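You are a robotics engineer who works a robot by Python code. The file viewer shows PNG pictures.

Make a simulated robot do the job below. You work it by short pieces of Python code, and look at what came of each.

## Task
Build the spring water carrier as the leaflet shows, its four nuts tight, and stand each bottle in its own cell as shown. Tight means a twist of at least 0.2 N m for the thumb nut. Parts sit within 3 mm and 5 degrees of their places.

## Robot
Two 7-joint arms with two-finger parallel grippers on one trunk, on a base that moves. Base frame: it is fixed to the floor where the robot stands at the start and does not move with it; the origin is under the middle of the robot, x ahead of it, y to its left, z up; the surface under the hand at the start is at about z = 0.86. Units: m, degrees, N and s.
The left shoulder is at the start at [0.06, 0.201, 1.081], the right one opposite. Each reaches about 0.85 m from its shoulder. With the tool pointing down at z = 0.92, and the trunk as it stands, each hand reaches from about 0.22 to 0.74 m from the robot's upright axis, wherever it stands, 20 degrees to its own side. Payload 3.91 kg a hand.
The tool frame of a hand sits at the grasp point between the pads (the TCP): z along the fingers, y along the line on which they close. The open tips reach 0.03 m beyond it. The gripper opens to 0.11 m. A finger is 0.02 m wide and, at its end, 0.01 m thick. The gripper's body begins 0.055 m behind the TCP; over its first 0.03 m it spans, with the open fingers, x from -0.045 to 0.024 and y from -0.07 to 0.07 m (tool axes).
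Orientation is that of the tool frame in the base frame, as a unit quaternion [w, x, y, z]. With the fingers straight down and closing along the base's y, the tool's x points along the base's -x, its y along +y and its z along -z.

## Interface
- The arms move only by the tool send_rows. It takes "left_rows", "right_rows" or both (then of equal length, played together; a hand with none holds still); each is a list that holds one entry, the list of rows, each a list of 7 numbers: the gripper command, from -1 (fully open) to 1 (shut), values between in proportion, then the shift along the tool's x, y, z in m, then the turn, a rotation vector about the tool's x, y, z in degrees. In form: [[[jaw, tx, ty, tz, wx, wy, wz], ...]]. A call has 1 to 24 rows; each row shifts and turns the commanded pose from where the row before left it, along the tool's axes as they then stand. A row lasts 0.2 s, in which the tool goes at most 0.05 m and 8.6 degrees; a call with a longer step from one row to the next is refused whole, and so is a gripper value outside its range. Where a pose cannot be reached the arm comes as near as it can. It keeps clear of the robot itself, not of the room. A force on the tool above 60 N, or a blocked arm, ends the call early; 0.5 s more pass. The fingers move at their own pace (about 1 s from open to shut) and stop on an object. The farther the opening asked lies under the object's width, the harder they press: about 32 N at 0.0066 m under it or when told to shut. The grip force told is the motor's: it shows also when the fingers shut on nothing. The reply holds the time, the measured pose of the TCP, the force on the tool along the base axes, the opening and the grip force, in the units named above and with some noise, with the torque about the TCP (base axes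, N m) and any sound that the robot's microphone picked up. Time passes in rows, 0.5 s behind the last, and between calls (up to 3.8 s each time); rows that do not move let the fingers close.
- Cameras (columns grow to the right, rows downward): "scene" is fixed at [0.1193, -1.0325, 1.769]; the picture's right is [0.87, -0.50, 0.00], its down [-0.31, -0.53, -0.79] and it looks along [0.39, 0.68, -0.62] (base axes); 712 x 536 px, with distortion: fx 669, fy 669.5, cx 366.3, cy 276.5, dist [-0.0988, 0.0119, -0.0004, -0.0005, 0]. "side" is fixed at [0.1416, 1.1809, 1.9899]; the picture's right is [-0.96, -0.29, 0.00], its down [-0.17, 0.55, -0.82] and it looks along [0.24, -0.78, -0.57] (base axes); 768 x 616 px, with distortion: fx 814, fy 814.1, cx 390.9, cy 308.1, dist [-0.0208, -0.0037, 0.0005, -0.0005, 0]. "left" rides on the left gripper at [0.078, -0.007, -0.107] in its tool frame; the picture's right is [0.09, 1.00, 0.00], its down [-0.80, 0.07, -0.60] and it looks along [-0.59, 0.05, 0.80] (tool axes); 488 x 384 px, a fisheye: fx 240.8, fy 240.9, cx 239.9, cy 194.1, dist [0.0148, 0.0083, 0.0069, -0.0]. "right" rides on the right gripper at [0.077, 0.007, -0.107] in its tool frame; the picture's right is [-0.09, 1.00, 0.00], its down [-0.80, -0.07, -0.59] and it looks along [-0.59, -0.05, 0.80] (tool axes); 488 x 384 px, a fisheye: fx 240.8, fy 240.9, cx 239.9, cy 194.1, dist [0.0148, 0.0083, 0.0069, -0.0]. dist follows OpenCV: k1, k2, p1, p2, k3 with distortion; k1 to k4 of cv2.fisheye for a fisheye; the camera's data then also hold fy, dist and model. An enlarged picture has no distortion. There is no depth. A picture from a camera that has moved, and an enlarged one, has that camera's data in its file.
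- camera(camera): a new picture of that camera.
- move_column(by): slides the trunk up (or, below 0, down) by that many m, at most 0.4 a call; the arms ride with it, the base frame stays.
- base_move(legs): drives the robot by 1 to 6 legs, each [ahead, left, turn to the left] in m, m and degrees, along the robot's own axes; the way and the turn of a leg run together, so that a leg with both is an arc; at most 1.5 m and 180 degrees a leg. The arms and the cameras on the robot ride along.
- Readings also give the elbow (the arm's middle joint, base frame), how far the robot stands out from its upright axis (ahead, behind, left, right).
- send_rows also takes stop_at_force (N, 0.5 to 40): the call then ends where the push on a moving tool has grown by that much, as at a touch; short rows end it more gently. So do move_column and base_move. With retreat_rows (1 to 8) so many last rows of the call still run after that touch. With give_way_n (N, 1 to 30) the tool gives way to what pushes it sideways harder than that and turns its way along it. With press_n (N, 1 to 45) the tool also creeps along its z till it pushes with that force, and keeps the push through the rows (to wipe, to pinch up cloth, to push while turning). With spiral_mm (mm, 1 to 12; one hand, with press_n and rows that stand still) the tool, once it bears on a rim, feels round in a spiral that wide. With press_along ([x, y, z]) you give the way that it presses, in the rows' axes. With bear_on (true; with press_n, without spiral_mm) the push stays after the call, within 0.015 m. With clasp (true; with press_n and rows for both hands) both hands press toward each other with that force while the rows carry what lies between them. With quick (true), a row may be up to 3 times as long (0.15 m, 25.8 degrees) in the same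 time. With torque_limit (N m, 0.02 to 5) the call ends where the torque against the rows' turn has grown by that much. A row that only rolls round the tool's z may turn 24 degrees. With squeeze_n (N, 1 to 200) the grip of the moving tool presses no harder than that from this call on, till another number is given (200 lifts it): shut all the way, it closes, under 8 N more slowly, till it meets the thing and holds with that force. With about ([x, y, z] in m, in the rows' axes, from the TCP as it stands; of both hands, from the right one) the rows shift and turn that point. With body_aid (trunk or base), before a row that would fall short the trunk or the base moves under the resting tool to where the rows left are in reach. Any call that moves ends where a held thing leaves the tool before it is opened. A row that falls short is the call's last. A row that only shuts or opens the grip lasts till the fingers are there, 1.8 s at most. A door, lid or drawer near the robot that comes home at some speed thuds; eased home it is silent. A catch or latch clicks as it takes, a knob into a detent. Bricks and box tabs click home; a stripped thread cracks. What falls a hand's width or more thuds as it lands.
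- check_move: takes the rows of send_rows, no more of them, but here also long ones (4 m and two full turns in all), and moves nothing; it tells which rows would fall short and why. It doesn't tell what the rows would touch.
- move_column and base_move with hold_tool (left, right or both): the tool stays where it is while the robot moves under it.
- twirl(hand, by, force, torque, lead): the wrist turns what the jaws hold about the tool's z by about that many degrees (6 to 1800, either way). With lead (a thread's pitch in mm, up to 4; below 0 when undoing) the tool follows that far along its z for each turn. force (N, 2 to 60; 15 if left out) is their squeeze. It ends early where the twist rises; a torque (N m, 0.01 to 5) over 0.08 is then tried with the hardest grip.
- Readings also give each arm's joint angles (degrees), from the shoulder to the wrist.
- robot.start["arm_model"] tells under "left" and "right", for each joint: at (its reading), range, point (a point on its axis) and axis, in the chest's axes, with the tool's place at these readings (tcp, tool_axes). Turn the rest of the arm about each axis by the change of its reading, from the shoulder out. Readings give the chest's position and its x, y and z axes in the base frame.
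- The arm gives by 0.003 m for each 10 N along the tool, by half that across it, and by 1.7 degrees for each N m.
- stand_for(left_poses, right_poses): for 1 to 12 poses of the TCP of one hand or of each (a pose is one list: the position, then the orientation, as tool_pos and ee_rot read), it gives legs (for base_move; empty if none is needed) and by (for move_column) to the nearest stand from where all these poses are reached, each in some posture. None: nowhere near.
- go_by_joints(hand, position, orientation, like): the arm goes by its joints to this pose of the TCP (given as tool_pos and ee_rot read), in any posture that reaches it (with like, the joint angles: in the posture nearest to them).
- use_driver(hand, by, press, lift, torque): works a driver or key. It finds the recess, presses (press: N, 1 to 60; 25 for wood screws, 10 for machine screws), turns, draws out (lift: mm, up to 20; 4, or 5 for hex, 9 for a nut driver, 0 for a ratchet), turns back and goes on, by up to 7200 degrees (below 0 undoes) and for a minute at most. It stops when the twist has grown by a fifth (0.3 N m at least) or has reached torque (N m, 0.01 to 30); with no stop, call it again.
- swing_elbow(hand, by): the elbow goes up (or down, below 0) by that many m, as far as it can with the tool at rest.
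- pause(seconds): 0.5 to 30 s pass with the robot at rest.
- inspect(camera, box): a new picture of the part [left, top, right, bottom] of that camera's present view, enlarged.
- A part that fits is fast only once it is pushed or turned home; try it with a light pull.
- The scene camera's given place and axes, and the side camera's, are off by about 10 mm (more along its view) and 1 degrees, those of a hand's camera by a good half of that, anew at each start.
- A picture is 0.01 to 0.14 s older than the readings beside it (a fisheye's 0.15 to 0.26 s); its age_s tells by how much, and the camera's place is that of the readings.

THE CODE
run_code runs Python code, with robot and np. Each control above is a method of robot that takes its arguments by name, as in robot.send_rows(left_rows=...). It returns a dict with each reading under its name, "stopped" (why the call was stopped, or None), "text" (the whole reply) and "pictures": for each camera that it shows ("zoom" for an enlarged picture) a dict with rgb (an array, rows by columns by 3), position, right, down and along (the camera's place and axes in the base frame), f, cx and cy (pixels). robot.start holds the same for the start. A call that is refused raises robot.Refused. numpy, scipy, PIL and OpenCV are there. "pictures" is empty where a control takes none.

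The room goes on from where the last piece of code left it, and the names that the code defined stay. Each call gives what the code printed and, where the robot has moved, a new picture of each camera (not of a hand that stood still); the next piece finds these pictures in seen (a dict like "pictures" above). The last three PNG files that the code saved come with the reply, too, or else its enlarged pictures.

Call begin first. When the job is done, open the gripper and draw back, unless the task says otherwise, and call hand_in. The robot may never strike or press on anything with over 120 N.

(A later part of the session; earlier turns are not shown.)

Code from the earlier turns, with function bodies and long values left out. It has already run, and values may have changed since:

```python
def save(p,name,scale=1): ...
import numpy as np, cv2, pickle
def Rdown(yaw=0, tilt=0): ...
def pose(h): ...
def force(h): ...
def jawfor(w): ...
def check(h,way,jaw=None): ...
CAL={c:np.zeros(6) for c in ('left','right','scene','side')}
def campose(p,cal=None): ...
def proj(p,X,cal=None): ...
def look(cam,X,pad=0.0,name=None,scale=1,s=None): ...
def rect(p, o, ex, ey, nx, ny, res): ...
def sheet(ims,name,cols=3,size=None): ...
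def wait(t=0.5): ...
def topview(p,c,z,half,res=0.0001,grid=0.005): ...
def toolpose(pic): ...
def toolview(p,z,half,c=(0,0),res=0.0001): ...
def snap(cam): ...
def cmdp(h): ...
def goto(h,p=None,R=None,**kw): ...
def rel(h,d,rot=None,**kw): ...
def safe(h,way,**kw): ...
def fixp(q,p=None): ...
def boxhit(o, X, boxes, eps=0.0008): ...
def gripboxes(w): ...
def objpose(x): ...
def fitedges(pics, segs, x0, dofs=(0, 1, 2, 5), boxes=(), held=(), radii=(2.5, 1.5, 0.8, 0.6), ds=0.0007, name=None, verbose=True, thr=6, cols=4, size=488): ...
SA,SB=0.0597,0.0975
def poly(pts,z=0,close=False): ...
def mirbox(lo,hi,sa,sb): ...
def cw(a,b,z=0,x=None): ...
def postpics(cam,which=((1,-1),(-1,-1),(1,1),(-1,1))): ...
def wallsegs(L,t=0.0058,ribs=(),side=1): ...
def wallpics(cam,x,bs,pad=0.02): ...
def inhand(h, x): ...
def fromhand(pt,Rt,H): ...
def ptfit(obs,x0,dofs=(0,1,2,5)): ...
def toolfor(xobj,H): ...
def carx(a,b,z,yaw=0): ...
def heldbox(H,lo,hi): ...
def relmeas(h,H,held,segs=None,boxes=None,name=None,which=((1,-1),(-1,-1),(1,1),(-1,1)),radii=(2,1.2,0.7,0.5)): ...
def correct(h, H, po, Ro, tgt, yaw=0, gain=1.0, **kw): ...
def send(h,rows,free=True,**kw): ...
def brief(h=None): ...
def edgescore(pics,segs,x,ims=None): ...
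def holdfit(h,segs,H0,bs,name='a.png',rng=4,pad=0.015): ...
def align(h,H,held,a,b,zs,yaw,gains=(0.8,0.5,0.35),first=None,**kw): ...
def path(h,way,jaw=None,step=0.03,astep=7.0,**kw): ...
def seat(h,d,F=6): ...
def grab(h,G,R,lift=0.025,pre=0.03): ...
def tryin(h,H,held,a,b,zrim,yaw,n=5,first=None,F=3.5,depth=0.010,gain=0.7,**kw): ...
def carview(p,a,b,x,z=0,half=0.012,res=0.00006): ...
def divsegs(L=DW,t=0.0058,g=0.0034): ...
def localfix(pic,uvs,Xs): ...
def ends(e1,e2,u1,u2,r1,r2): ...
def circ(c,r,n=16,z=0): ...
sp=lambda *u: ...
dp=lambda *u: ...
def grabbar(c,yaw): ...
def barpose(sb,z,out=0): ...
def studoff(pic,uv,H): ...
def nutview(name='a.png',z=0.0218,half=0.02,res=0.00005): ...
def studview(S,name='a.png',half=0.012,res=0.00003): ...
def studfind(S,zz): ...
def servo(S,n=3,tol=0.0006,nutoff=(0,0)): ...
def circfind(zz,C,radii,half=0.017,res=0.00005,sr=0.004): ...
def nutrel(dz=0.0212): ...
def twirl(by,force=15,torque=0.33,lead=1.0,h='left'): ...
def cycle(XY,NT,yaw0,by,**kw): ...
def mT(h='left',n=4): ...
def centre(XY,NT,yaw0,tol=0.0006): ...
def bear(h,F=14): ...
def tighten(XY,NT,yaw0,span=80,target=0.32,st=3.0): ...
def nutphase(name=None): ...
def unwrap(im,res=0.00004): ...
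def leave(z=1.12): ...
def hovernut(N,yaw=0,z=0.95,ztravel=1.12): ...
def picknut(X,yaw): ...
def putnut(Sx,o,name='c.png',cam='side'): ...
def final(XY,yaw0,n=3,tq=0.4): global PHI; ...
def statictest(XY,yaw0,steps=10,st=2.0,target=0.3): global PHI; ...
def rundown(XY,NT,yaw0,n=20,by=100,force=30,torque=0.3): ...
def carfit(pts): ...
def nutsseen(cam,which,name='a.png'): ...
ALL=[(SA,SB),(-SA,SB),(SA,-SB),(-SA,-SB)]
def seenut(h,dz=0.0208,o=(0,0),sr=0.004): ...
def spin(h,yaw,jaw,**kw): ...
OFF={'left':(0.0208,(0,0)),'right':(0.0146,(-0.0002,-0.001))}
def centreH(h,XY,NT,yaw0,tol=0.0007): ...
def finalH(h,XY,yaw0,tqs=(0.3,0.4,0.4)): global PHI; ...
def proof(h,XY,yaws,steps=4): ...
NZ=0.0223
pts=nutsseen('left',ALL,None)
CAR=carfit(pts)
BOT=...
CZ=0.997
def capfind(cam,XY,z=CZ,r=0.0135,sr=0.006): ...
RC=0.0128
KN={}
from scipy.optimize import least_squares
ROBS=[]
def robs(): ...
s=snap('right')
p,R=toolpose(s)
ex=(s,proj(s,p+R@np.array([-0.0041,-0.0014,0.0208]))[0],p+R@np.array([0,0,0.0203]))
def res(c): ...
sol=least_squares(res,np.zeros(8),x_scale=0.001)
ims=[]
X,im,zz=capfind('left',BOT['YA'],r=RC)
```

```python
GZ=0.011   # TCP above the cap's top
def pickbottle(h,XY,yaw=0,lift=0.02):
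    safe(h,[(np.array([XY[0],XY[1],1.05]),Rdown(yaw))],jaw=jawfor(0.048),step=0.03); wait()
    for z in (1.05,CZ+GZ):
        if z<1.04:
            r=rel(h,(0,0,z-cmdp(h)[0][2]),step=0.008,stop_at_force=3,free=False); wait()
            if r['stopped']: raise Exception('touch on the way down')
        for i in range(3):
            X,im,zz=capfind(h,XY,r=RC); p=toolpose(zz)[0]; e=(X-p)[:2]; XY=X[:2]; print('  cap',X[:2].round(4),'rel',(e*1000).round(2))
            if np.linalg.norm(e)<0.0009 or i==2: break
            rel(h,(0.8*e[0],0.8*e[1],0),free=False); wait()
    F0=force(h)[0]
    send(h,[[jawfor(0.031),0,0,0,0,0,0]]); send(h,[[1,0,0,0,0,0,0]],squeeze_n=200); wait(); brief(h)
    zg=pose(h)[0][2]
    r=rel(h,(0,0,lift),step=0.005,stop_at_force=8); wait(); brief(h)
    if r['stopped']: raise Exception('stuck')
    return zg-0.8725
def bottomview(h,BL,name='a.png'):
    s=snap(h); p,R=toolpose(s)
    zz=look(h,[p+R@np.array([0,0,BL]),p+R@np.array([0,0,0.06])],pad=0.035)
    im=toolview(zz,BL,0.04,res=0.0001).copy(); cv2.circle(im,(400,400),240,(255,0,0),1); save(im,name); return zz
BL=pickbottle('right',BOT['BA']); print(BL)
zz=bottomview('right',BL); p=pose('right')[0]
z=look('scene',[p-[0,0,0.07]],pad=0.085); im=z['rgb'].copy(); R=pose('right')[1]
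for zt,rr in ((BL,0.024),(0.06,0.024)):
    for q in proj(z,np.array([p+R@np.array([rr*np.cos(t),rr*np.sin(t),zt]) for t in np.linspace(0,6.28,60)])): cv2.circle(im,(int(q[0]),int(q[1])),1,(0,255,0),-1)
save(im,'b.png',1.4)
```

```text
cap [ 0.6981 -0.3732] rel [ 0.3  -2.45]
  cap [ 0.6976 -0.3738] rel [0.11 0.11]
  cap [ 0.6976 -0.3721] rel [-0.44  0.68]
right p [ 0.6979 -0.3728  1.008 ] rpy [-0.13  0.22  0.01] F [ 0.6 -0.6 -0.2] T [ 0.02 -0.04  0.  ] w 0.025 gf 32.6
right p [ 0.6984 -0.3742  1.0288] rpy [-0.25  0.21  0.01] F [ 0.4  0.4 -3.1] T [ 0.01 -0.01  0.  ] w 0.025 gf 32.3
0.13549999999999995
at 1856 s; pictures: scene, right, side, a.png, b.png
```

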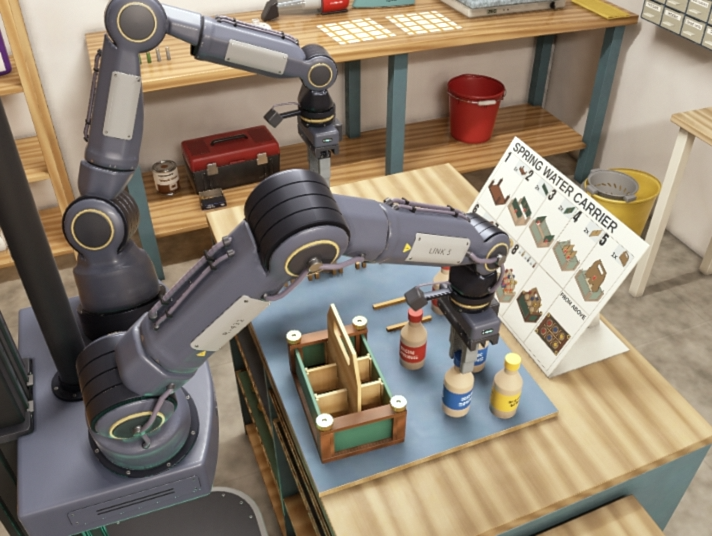

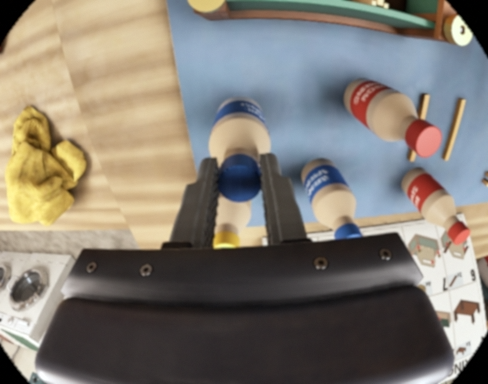

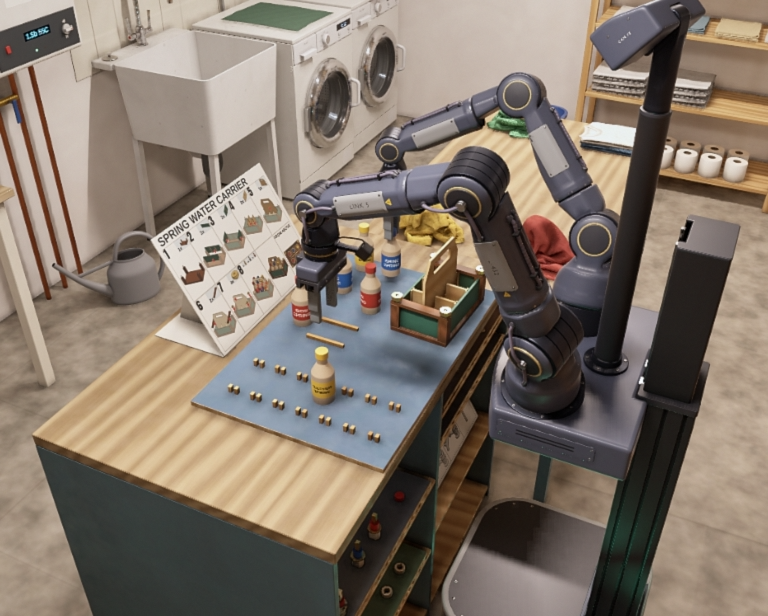

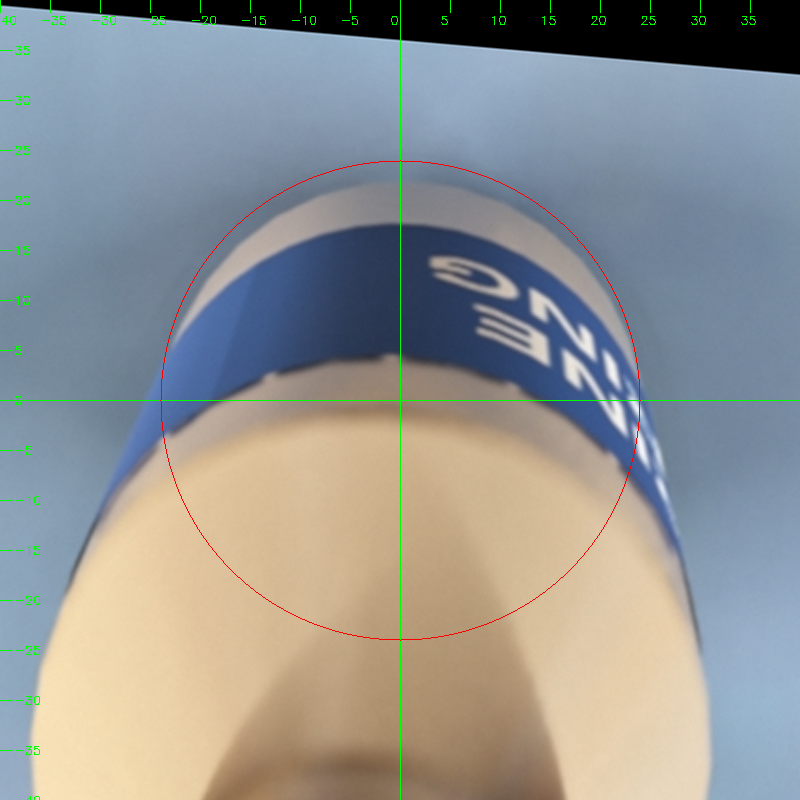

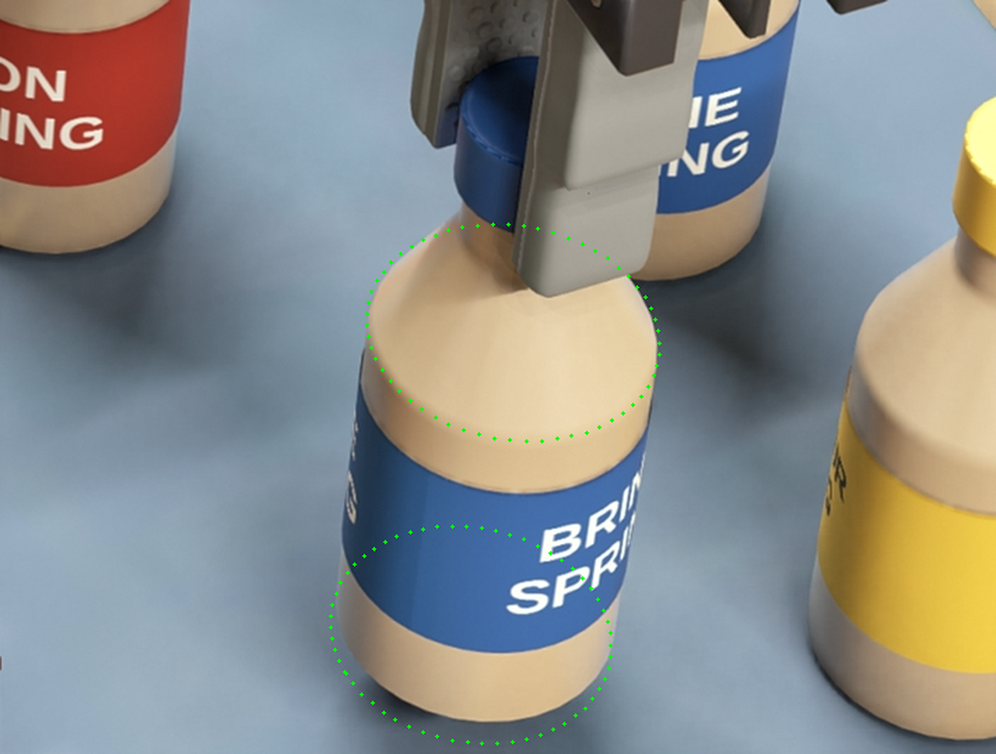

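```python
CA=0.0299; CB=0.0597
def footoff(h,BL):
    s=snap(h); p,R=toolpose(s); zt=BL-0.019
    zz=look(h,[p+R@np.array([0,0,BL]),p+R@np.array([0,0,0.09])],pad=0.035)
    res=0.0001; im=toolview(zz,zt,0.035,res=res).astype(np.float32); n=im.shape[0]
    raw=rect(zz,*( (lambda p,R:(p+R@np.array([0.035,-0.035,zt]),R[:,1],-R[:,0]))(*toolpose(zz)) ),n,n,res).astype(np.float32)
    b=cv2.GaussianBlur(raw,(0,0),1.5); gx=cv2.Sobel(b,cv2.CV_32F,1,0); gy=cv2.Sobel(b,cv2.CV_32F,0,1)
    cx,cy=np.meshgrid(np.arange(n//2-40,n//2+40),np.arange(n//2-28,n//2+28)); sc=np.zeros(cx.shape)
    for t in np.radians(np.linspace(-160,-20,70)):
        X=(cx+240*np.cos(t)).round().astype(int); Y=(cy+240*np.sin(t)).round().astype(int)
        sc+=np.linalg.norm(gx[Y,X]*np.cos(t)+gy[Y,X]*np.sin(t),axis=-1)
    k=np.unravel_index(sc.argmax(),sc.shape); o=np.array([(n/2-cy[k])*res,(cx[k]-n/2)*res])
    v=raw.astype(np.uint8).copy(); cv2.circle(v,(int(cx[k]),int(cy[k])),240,(0,255,0),1)
    print('  foot offset (tool x,y) mm',(o*1000).round(1)); return o,v
o,v=footoff('right',BL); save(v,'b.png')
C=cw(-CA-0.012,0,0); yaw=CAR[5]
way=[(np.array([0.69,-0.372,1.13]),Rdown(0)),(np.array([0.63,-0.35,1.215]),Rdown(yaw)),(np.array([C[0],C[1],1.215]),Rdown(yaw)),(np.array([C[0],C[1],1.13]),Rdown(yaw))]
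print(check('right',way))
```

```text
foot offset (tool x,y) mm [-1.4  0.5]
every row is in reach
at 1856 s; pictures: scene, side, b.png
```

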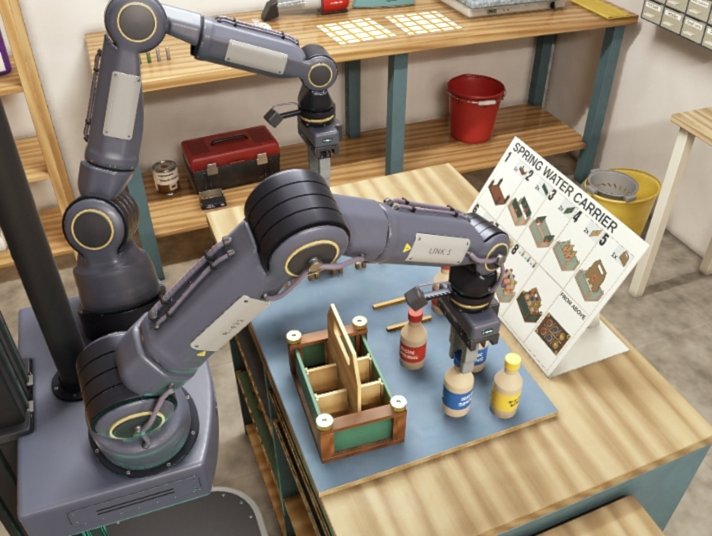

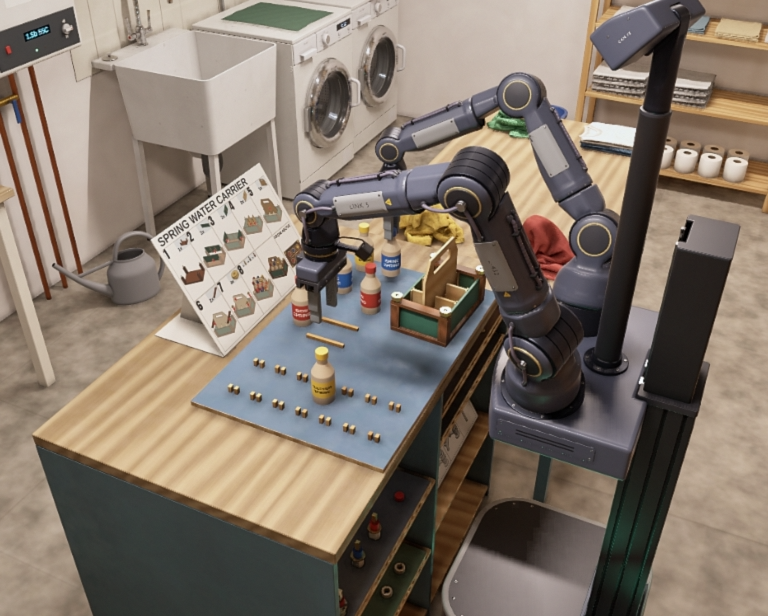

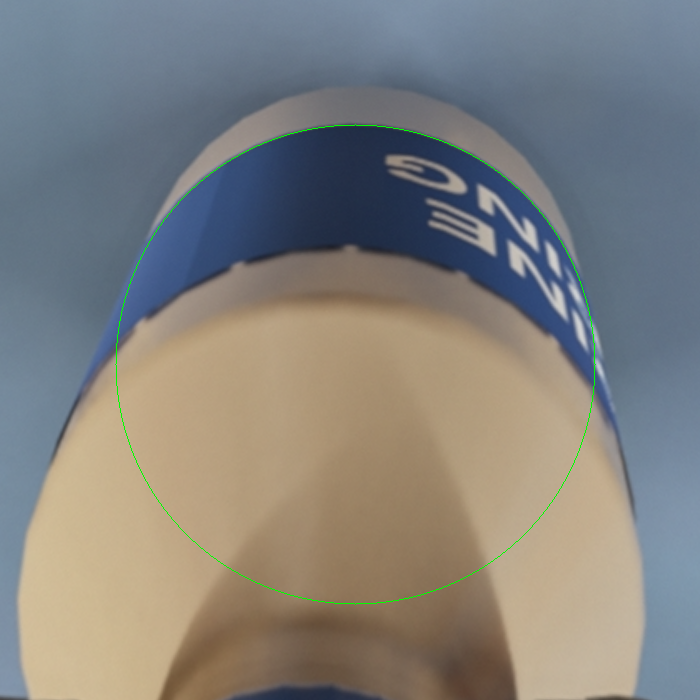

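```python
safe('right',way[:3],step=0.02); r=goto('right',way[3][0],way[3][1],step=0.015,stop_at_force=3); wait(); brief('right')
def cellerr(h,a,b,BL,which=None,show=True):
    o,v=footoff(h,BL)
    if which is None: which=[(np.sign(a)*SA,SB),(np.sign(a)*SA,-SB)]
    pts=nutsseen(h,which,None)
    d=np.mean([X[:2]-cw(k[0],k[1],NZ)[:2] for k,X in pts],0); print('  nuts seen off by',[((X[:2]-cw(k[0],k[1],NZ)[:2])*1000).round(1).tolist() for k,X in pts])
    p,R=toolpose(snap(h)); foot=p+R@np.array([o[0],o[1],BL-0.019])
    e=cw(a,b,0)[:2]+d-foot[:2]; print('  cell minus foot mm',(e*1000).round(1),'by readings',((e-d)*1000).round(1)); return e,d,v
e,d,v=cellerr('right',-CA,0,BL)
look('scene',[cw(-CA,0,0.06)],pad=0.10,name='a.png',scale=1.3);look('side',[cw(-CA,0,0.06)],pad=0.10,name='b.png',scale=1.2);
```

```text
right p [ 0.4888 -0.2826  1.1298] rpy [-0.1  -0.13 -3.21] F [ 0.9  0.1 -2.2] T [-0.02 -0.    0.02] w 0.025 gf 31.7
  foot offset (tool x,y) mm [-1.4  0.4]
  nuts seen off by [[0.4, -0.2], [0.0, -1.3]]
  cell minus foot mm [11.1 -0.3] by readings [11.   0.5]
at 1865 s; pictures: scene, right, side, a.png, b.png
```

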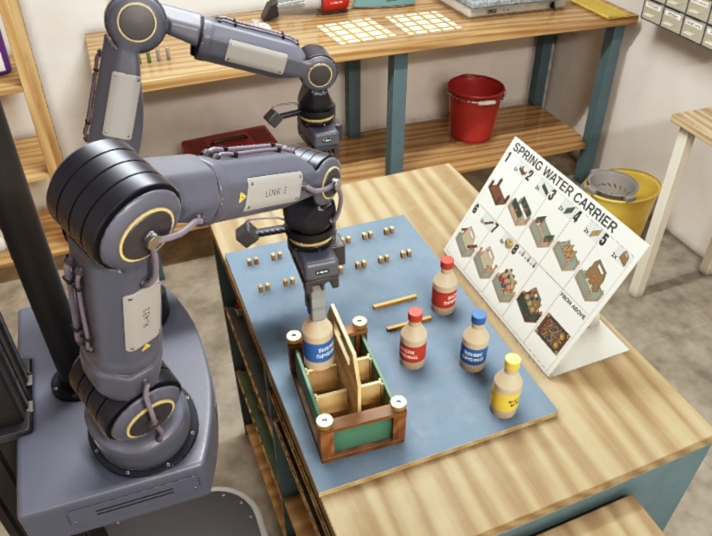

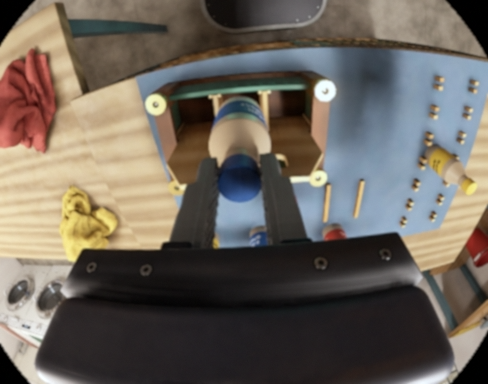

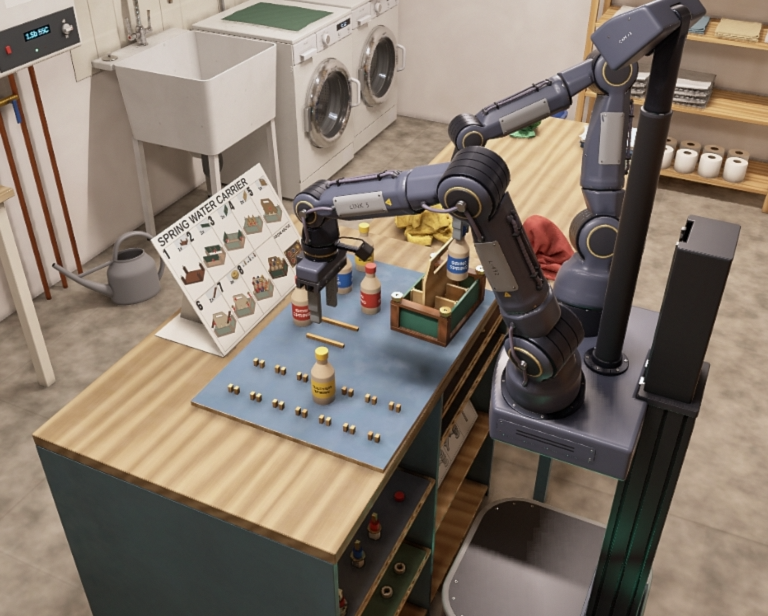

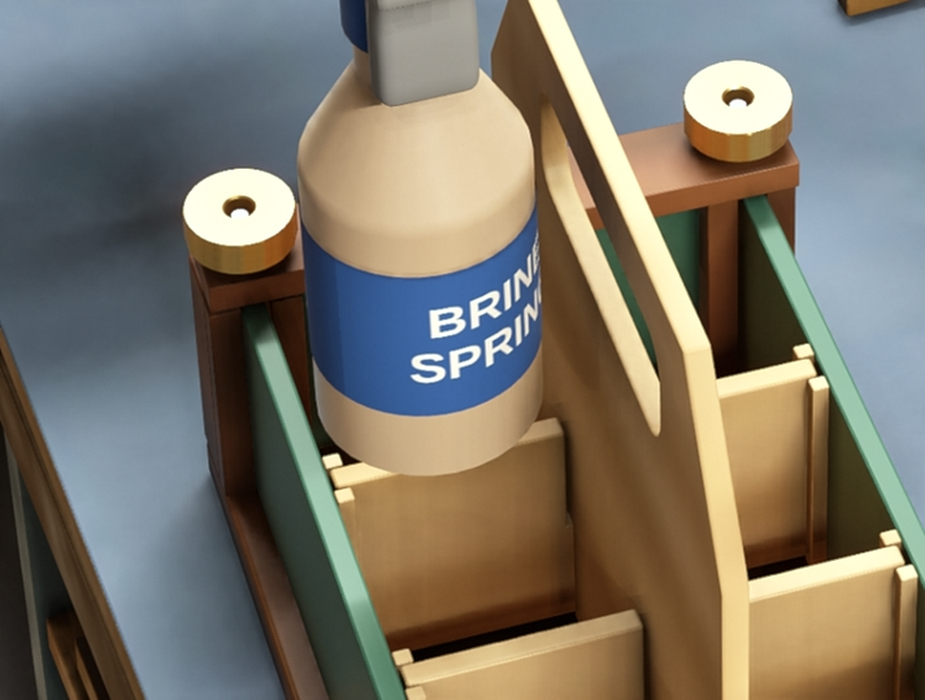

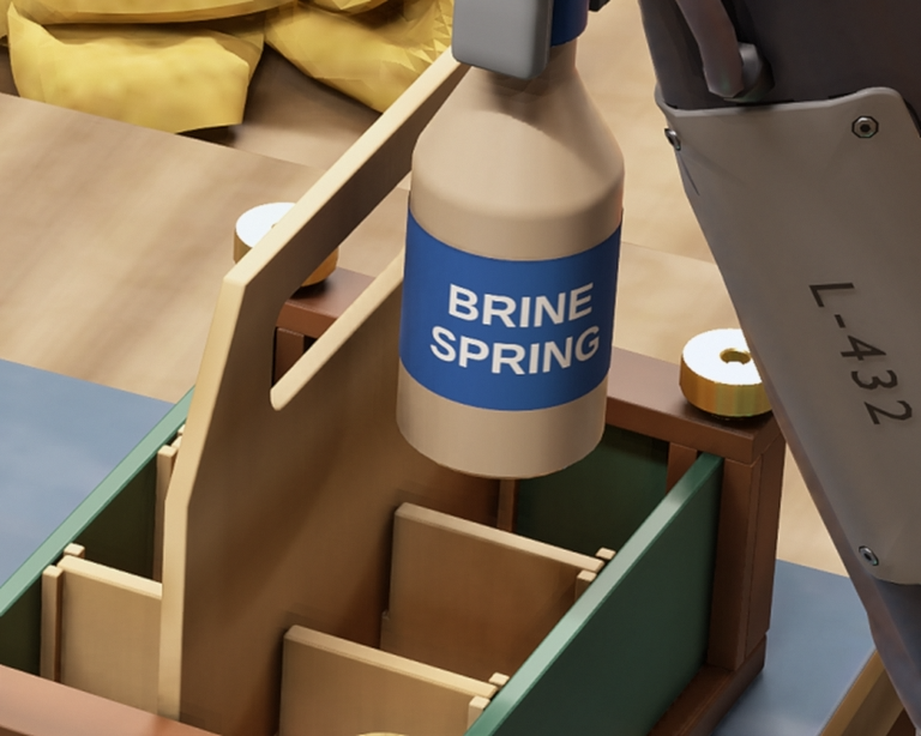

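```python
FLOOR=0.9443-0.059
def insert(h,a,b,BL,e,which=None):
    p=cmdp(h)[0]; zt=0.9443+0.026+BL
    r=rel(h,(e[0]*0.9,e[1]*0.9,zt-p[2]),step=0.006,stop_at_force=3,free=False); wait()
    if r['stopped']: raise Exception('touch while centring')
    for i in range(3):
        e,d,v=cellerr(h,a,b,BL,which); e=e-0.3*d
        if np.linalg.norm(e)<0.0009 or i==2: break
        rel(h,(0.8*e[0],0.8*e[1],0),free=False); wait()
    p=cmdp(h)[0]
    r=rel(h,(0,0,(FLOOR+BL+0.008)-p[2]),step=0.005,stop_at_force=3,free=False); brief(h)
    if r['stopped']: print('  touched at foot height over floor mm',((pose(h)[0][2]-BL-FLOOR)*1000).round(1)); return False
    r=rel(h,(0,0,-0.013),step=0.0015,stop_at_force=4,free=False); wait(); brief(h)
    hh=(pose(h)[0][2]-BL-FLOOR)*1000; print('  foot over floor mm',hh.round(1),'stopped',bool(r['stopped']))
    return bool(r['stopped']) and abs(hh)<2.5
ok=insert('right',-CA,0,BL,e); print(ok)
look('scene',[cw(-CA,0,0.02)],pad=0.10,name='a.png',scale=1.3);look('side',[cw(-CA,0,0.02)],pad=0.10,name='b.png',scale=1.2);
```

```text
foot offset (tool x,y) mm [-1.4  0.5]
  nuts seen off by [[-0.0, -0.1], [-0.3, -0.1]]
  cell minus foot mm [-0.6 -0.2] by readings [-0.4 -0.1]
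right p [ 0.502  -0.282   1.0287] rpy [-0.1  -0.13 -3.21] F [-0.1  0.4 -2.7] T [ 0.02  0.02 -0.02] w 0.025 gf 31.6
  STOPPED stopped in row 8 (right hand): the force on the tool changed by as much as was asked; the 
right p [ 0.5014 -0.2809  1.02  ] rpy [ 0.01 -0.11 -3.21] F [-1.3  0.9 -1.6] T [0.05 0.02 0.01] w 0.025 gf 31.8
  foot over floor mm -0.8 stopped True
True
at 1873 s; pictures: scene, right, side, a.png, b.png
```

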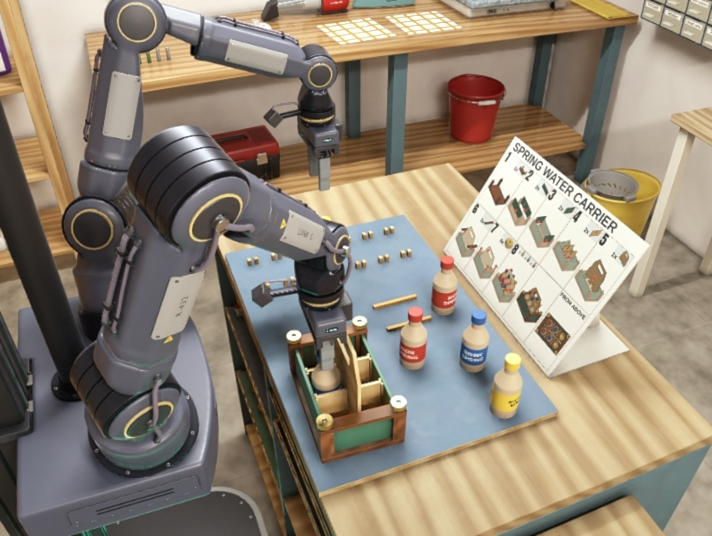

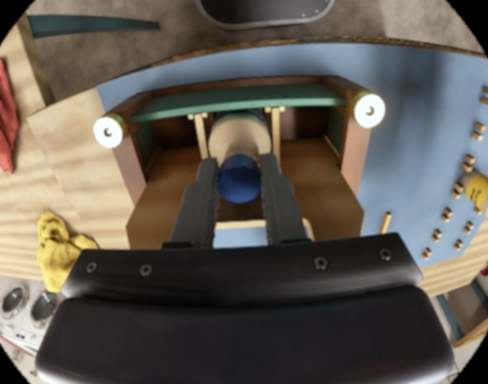

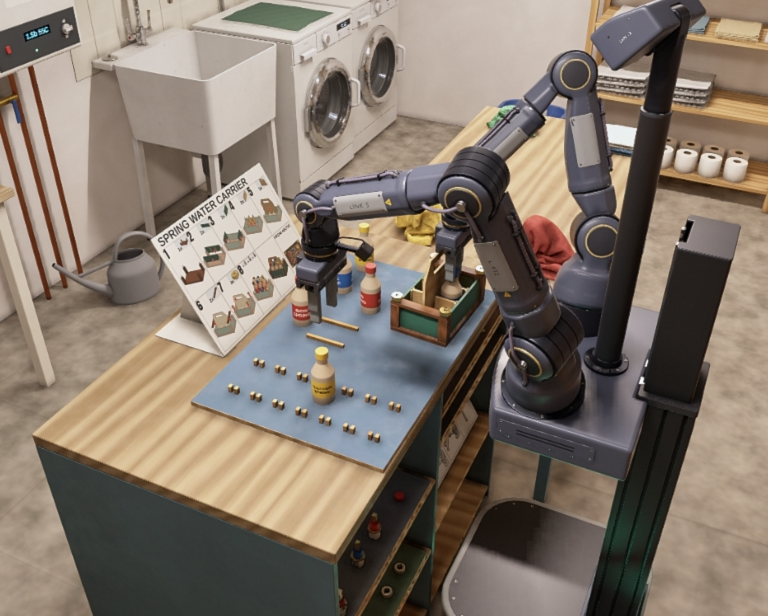

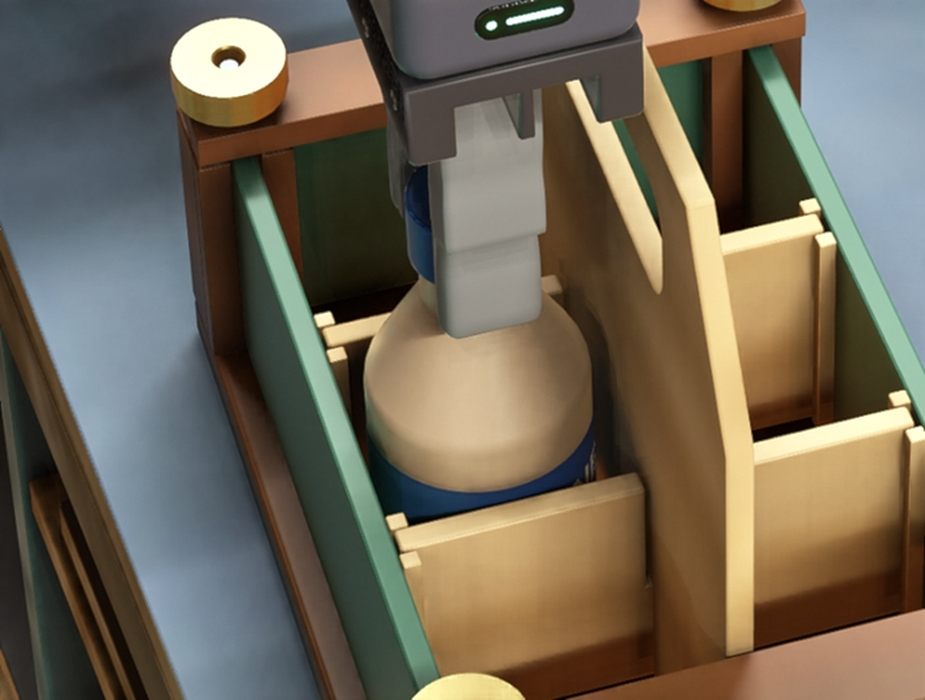

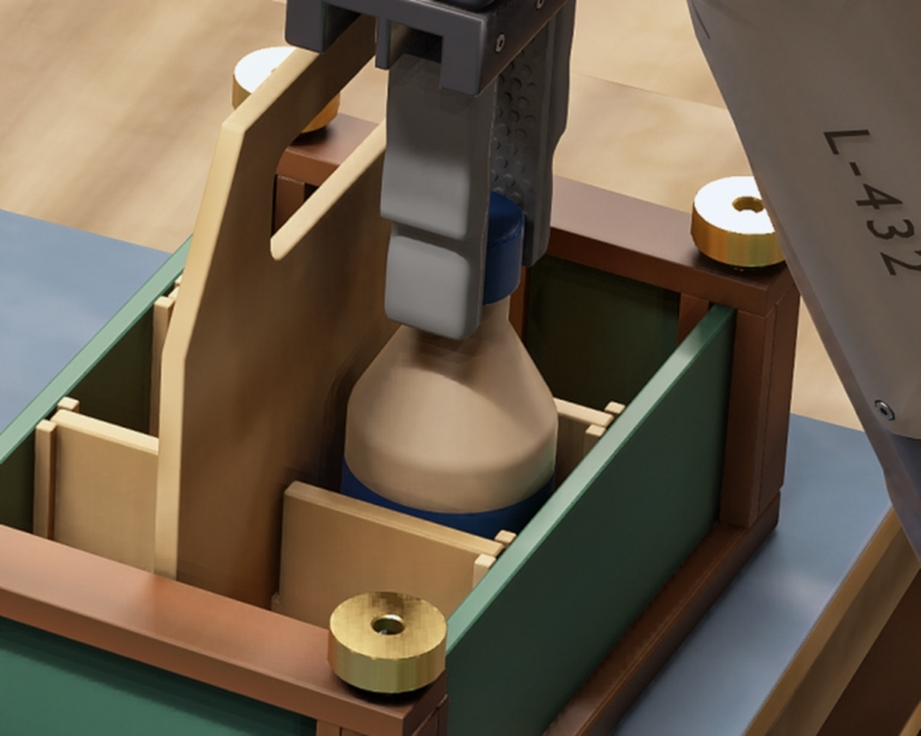

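```python
CT=FLOOR+0.1245
def release(h,a,b):
    send(h,[[jawfor(0.030),0,0,0,0,0,0]]); send(h,[[jawfor(0.042),0,0,0,0,0,0]]); wait()
    r=rel(h,(0,0,0.04),step=0.008,stop_at_force=3)
    if r['stopped']: raise Exception('touch on leaving')
    rel(h,(0,0,1.125-cmdp(h)[0][2]),step=0.03); wait()
    X,im,zz=capfind(h,cw(a,b,0)[:2],z=CT,r=RC)
    pts=nutsseen(h,[(np.sign(a)*SA,SB),(np.sign(a)*SA,-SB)],None); d=np.mean([Y[:2]-cw(k[0],k[1],NZ)[:2] for k,Y in pts],0)
    print('  cap off its cell middle mm',((X[:2]-d-cw(a,b,0)[:2])*1000).round(1),'carrier seen off by',(d*1000).round(1)); return im
im1=release('right',-CA,0)
safe('right',[(np.array([0.70,-0.30,1.12]),Rdown(0))],step=0.04)
BL=pickbottle('right',BOT['BB'],lift=0.025); print(BL)
C=cw(CA+0.012,0,0)
safe('right',[(np.array([0.70,-0.33,1.09]),Rdown(0)),(np.array([0.65,-0.315,1.13]),Rdown(yaw)),(np.array([C[0]+0.015,C[1],1.13]),Rdown(yaw))],step=0.02)
r=goto('right',np.array([C[0],C[1],1.125]),Rdown(yaw),step=0.01,stop_at_force=3); wait(); brief('right')
e,d,v=cellerr('right',CA,0,BL)
sheet([im1,v],'a.png',2,500)
look('scene',[cw(CA,0,0.06)],pad=0.10,name='b.png',scale=1.3);
```

```text
cap off its cell middle mm [-0.7  0.9] carrier seen off by [0.2 0.2]
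  cap [ 0.7847 -0.2761] rel [ 2.51 -0.21]
  cap [ 0.7848 -0.2778] rel [-1.02 -0.67]
  cap [ 0.786  -0.2778] rel [-0.31 -0.5 ]
  cap [ 0.7847 -0.2774] rel [-2.81  1.27]
  cap [ 0.7834 -0.2769] rel [-0.5  -0.42]
right p [ 0.7833 -0.2762  1.0079] rpy [-0.01  0.11  0.01] F [-0.3 -1.7 -0.3] T [-0.09  0.01  0.02] w 0.0255 gf 31.9
right p [ 0.7847 -0.2768  1.0337] rpy [0.11 0.12 0.12] F [-0.6 -0.1 -3.1] T [0.02 0.   0.01] w 0.0255 gf 31.5
0.13539999999999996
right p [ 0.5749 -0.2869  1.1253] rpy [-0.11 -0.01 -3.09] F [ 0.   0.  -1.8] T [-0.01 -0.02  0.01] w 0.0254 gf 32.0
  foot offset (tool x,y) mm [-1.1 -0.5]
  nuts seen off by [[0.8, -0.6], [0.7, -1.7]]
  cell minus foot mm [-13.5   0.8] by readings [-14.2   1.9]
at 1897 s; pictures: scene, right, side, a.png, b.png
```

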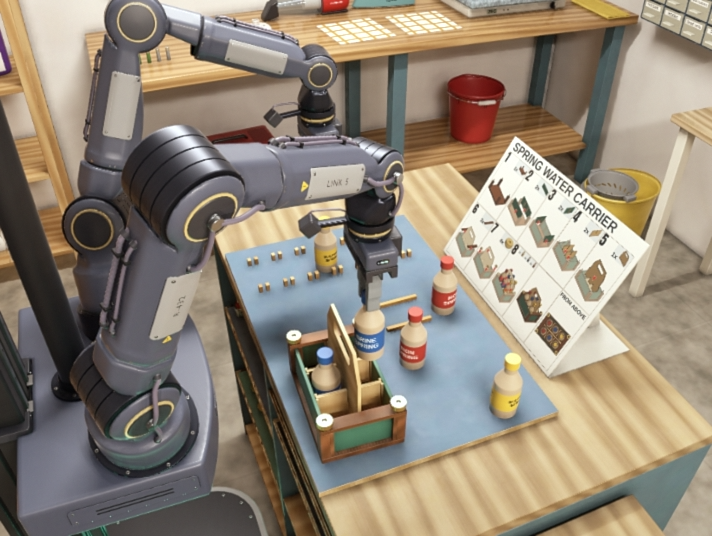

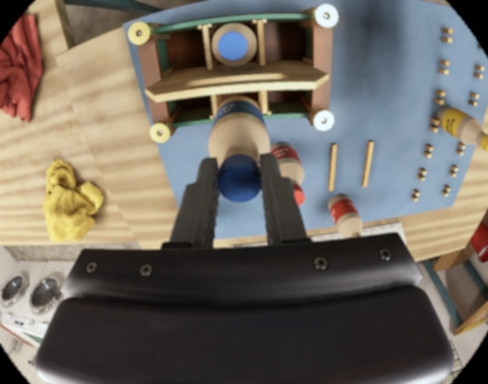

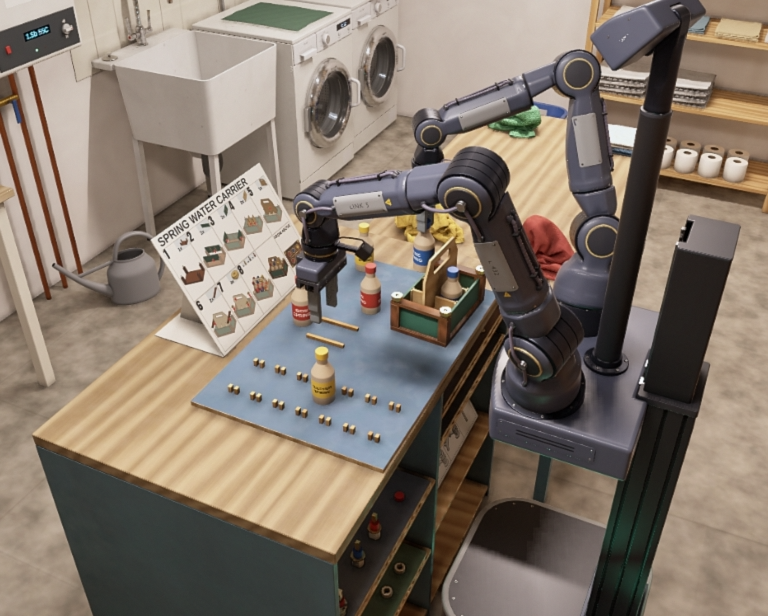

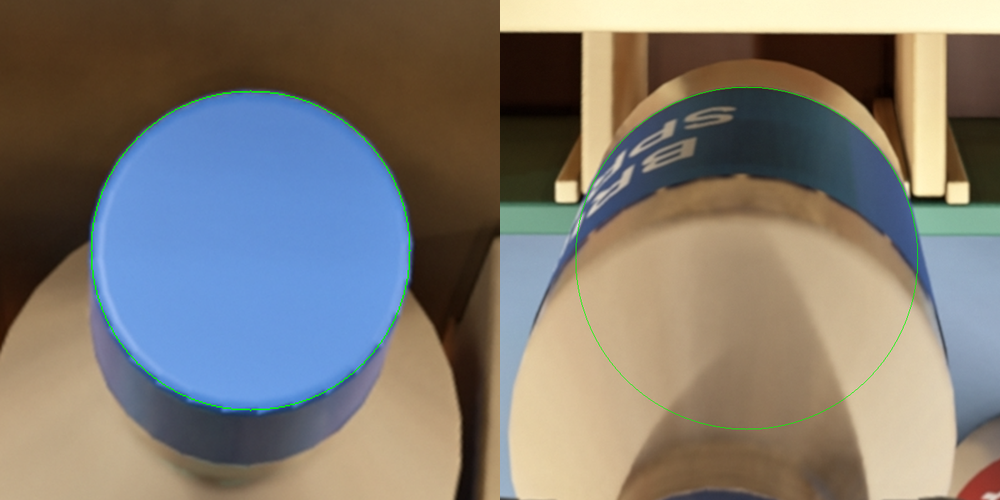

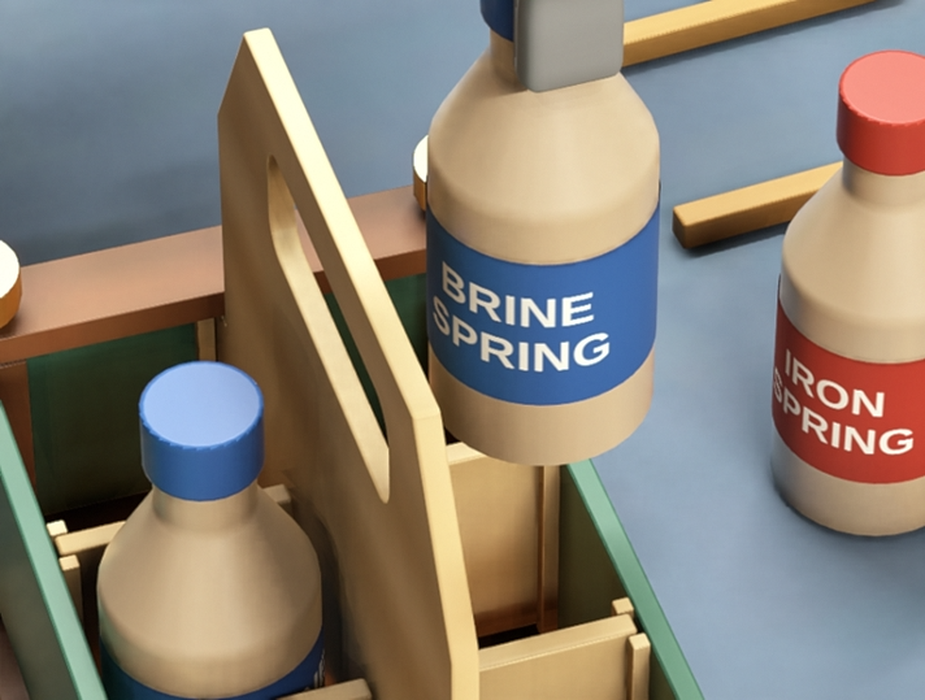

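```python
_fo=footoff
def footoff(h,BL):
    o,v=_fo(h,BL); return o+np.array([FB[h],0]),v
FB={'right':0.0008,'left':0.0008}
ok=insert('right',CA,0,BL,e); print(ok)
if ok:
    im2=release('right',CA,0); save(im2,'a.png')
look('scene',[cw(CA,0,0.02)],pad=0.10,name='b.png',scale=1.3);
```

```text
foot offset (tool x,y) mm [1.1 3.4]
  nuts seen off by [[1.0, -0.0], [1.0, -1.6]]
  cell minus foot mm [ 0.  -4.1] by readings [-0.9 -3.3]
  foot offset (tool x,y) mm [1.3 3.5]
  nuts seen off by [[0.9, 1.0], [1.1, -0.5]]
  cell minus foot mm [ 0.1 -1.5] by readings [-0.9 -1.8]
  foot offset (tool x,y) mm [0.8 3.7]
  nuts seen off by [[-0.5, 1.4], [-0.5, 0.2]]
  cell minus foot mm [ 0.  -0.2] by readings [ 0.6 -1. ]
right p [ 0.5625 -0.2881  1.0287] rpy [ 0.23  0.02 -3.09] F [-0.1  1.2 -1.5] T [0.14 0.   0.01] w 0.0254 gf 31.6
  STOPPED stopped in row 9 (right hand): the force on the tool changed by as much as was asked; the 
right p [ 0.5618 -0.289   1.0199] rpy [ 0.    0.   -3.09] F [ 0.4  1.2 -1.2] T [ 0.21 -0.07 -0.03] w 0.0254 gf 32.2
  foot over floor mm -0.8 stopped True
True
  cap off its cell middle mm [ 0.5 -3.2] carrier seen off by [ 1.  -0.5]
at 1913 s; pictures: scene, right, side, a.png, b.png
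```

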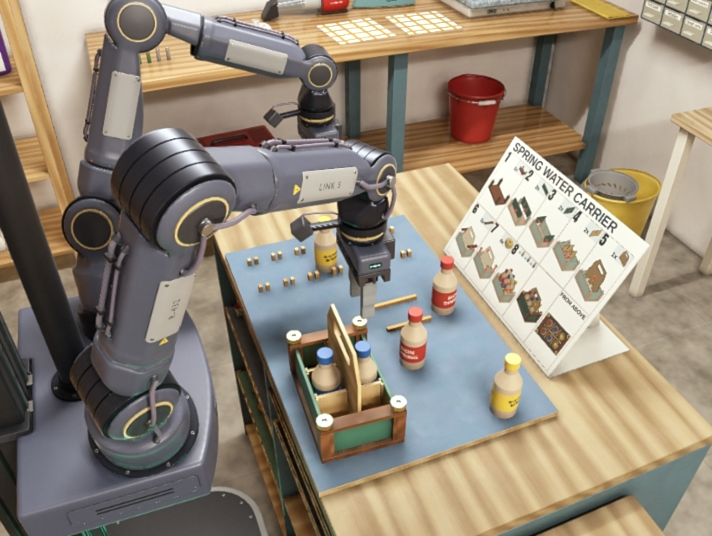

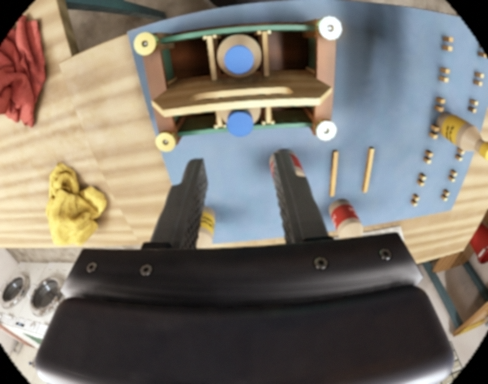

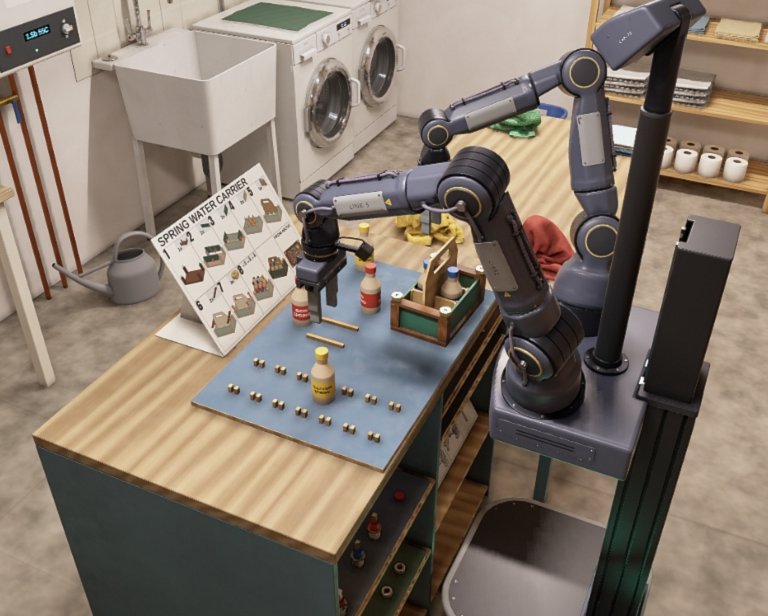

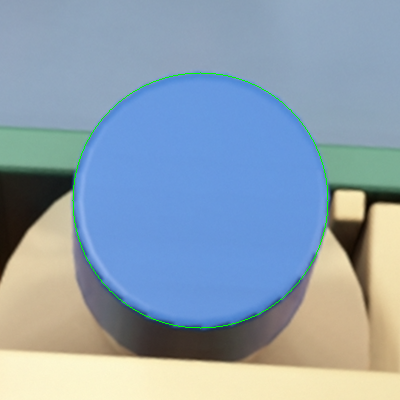

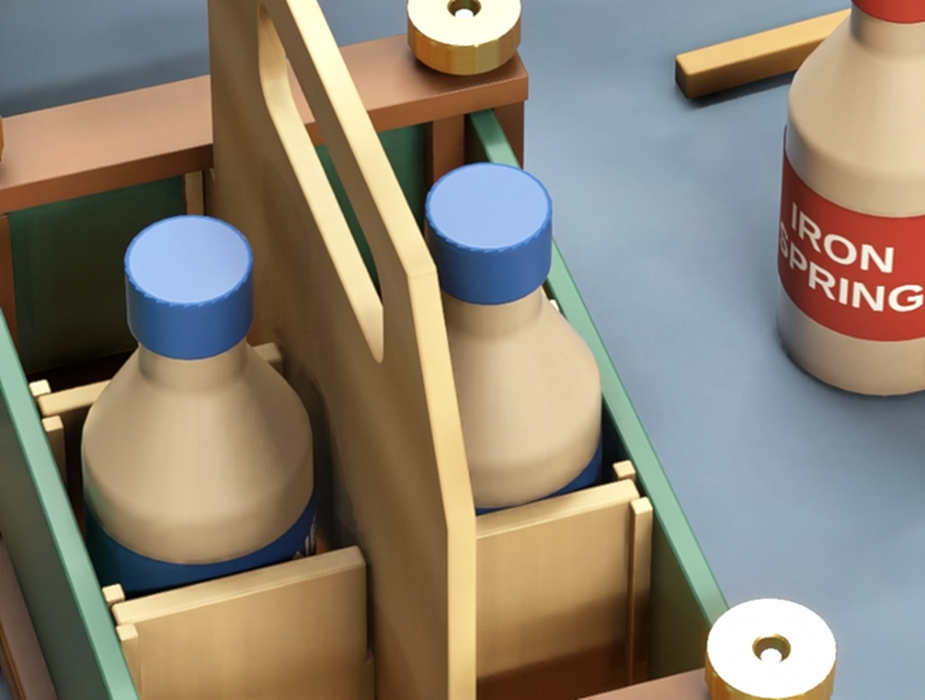

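```python
def capoff(h,a,b):
    X,im,zz=capfind(h,cw(a,b,0)[:2],z=CT,r=RC)
    pts=nutsseen(h,[(np.sign(a)*SA,SB),(np.sign(a)*SA,-SB)],None); d=np.mean([Y[:2]-cw(k[0],k[1],NZ)[:2] for k,Y in pts],0)
    off=X[:2]-d-cw(a,b,0)[:2]; print('  cap off its cell middle mm',(off*1000).round(1),'carrier seen off by',(d*1000).round(1)); return off,X,im
def recentre(h,a,b,off):
    XY=cw(a,b,0)[:2]+off
    goto(h,np.array([XY[0],XY[1],CT+0.05]),Rdown(CAR[5]),jaw=jawfor(0.042),step=0.02)
    r=rel(h,(0,0,CT+GZ-cmdp(h)[0][2]),step=0.008,stop_at_force=3); wait()
    if r['stopped']: raise Exception('touch')
    for i in range(3):
        X,im,zz=capfind(h,XY,z=CT,r=RC); p=toolpose(zz)[0]; e=(X-p)[:2]; print('  rel',(e*1000).round(2))
        if np.linalg.norm(e)<0.0008 or i==2: break
        rel(h,(0.8*e[0],0.8*e[1],0),free=False); wait()
    send(h,[[jawfor(0.031),0,0,0,0,0,0]]); send(h,[[1,0,0,0,0,0,0]],squeeze_n=200); wait()
    rel(h,(0,0,0.005),step=0.003,stop_at_force=8,free=False); wait(); brief(h)
    for i in range(3):
        o,X,im=capoff_h(h,a,b)
        if np.linalg.norm(o)<0.0008 or i==2: break
        rel(h,(-0.85*o[0],-0.85*o[1],0),free=False,stop_at_force=4); wait()
    r=rel(h,(0,0,-0.009),step=0.0015,stop_at_force=4,free=False); wait(); brief(h)
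    return release(h,a,b)
def capoff_h(h,a,b):
    # held bottle: its axis is the tool's; compare with the nuts as seen now
    pts=nutsseen(h,[(np.sign(a)*SA,SB),(np.sign(a)*SA,-SB)],None); d=np.mean([Y[:2]-cw(k[0],k[1],NZ)[:2] for k,Y in pts],0)
    p,R=toolpose(snap(h)); X,im,zz=capfind(h,p[:2],z=p[2]-GZ,r=RC,sr=0.003)
    off=X[:2]-0.7*d-cw(a,b,0)[:2]; print('  held cap off middle',(off*1000).round(1),'in hand',((X-p)[:2]*1000).round(1),'d',(d*1000).round(1)); return off,X,im
im=recentre('right',CA,0,np.array([0.0005,-0.0032])); save(im,'a.png')
```

```text
rel [-2.08  0.06]
  rel [-0.66 -0.04]
right p [ 0.5612 -0.2874  1.0256] rpy [-0.1  -0.13 -3.56] F [ 1.1 -0.3 -2.9] T [0.02 0.02 0.02] w 0.0252 gf 31.8
  held cap off middle [-0.1 -1.7] in hand [-0.   1.3] d [-0.2  0.7]
  held cap off middle [ 0.1 -0.6] in hand [-0.   1.2] d [-0.9  0.5]
  STOPPED stopped in row 6 (right hand): the force on the tool changed by as much as was asked; the 
right p [ 0.5621 -0.2858  1.0205] rpy [ 0.01 -0.11 -3.56] F [ 0.1 -0.2 -2.2] T [ 0.02 -0.02 -0.04] w 0.0252 gf 31.8
  cap off its cell middle mm [ 1.2 -1.4] carrier seen off by [ 0.8 -0.9]
at 1930 s; pictures: scene, right, side, a.png
```

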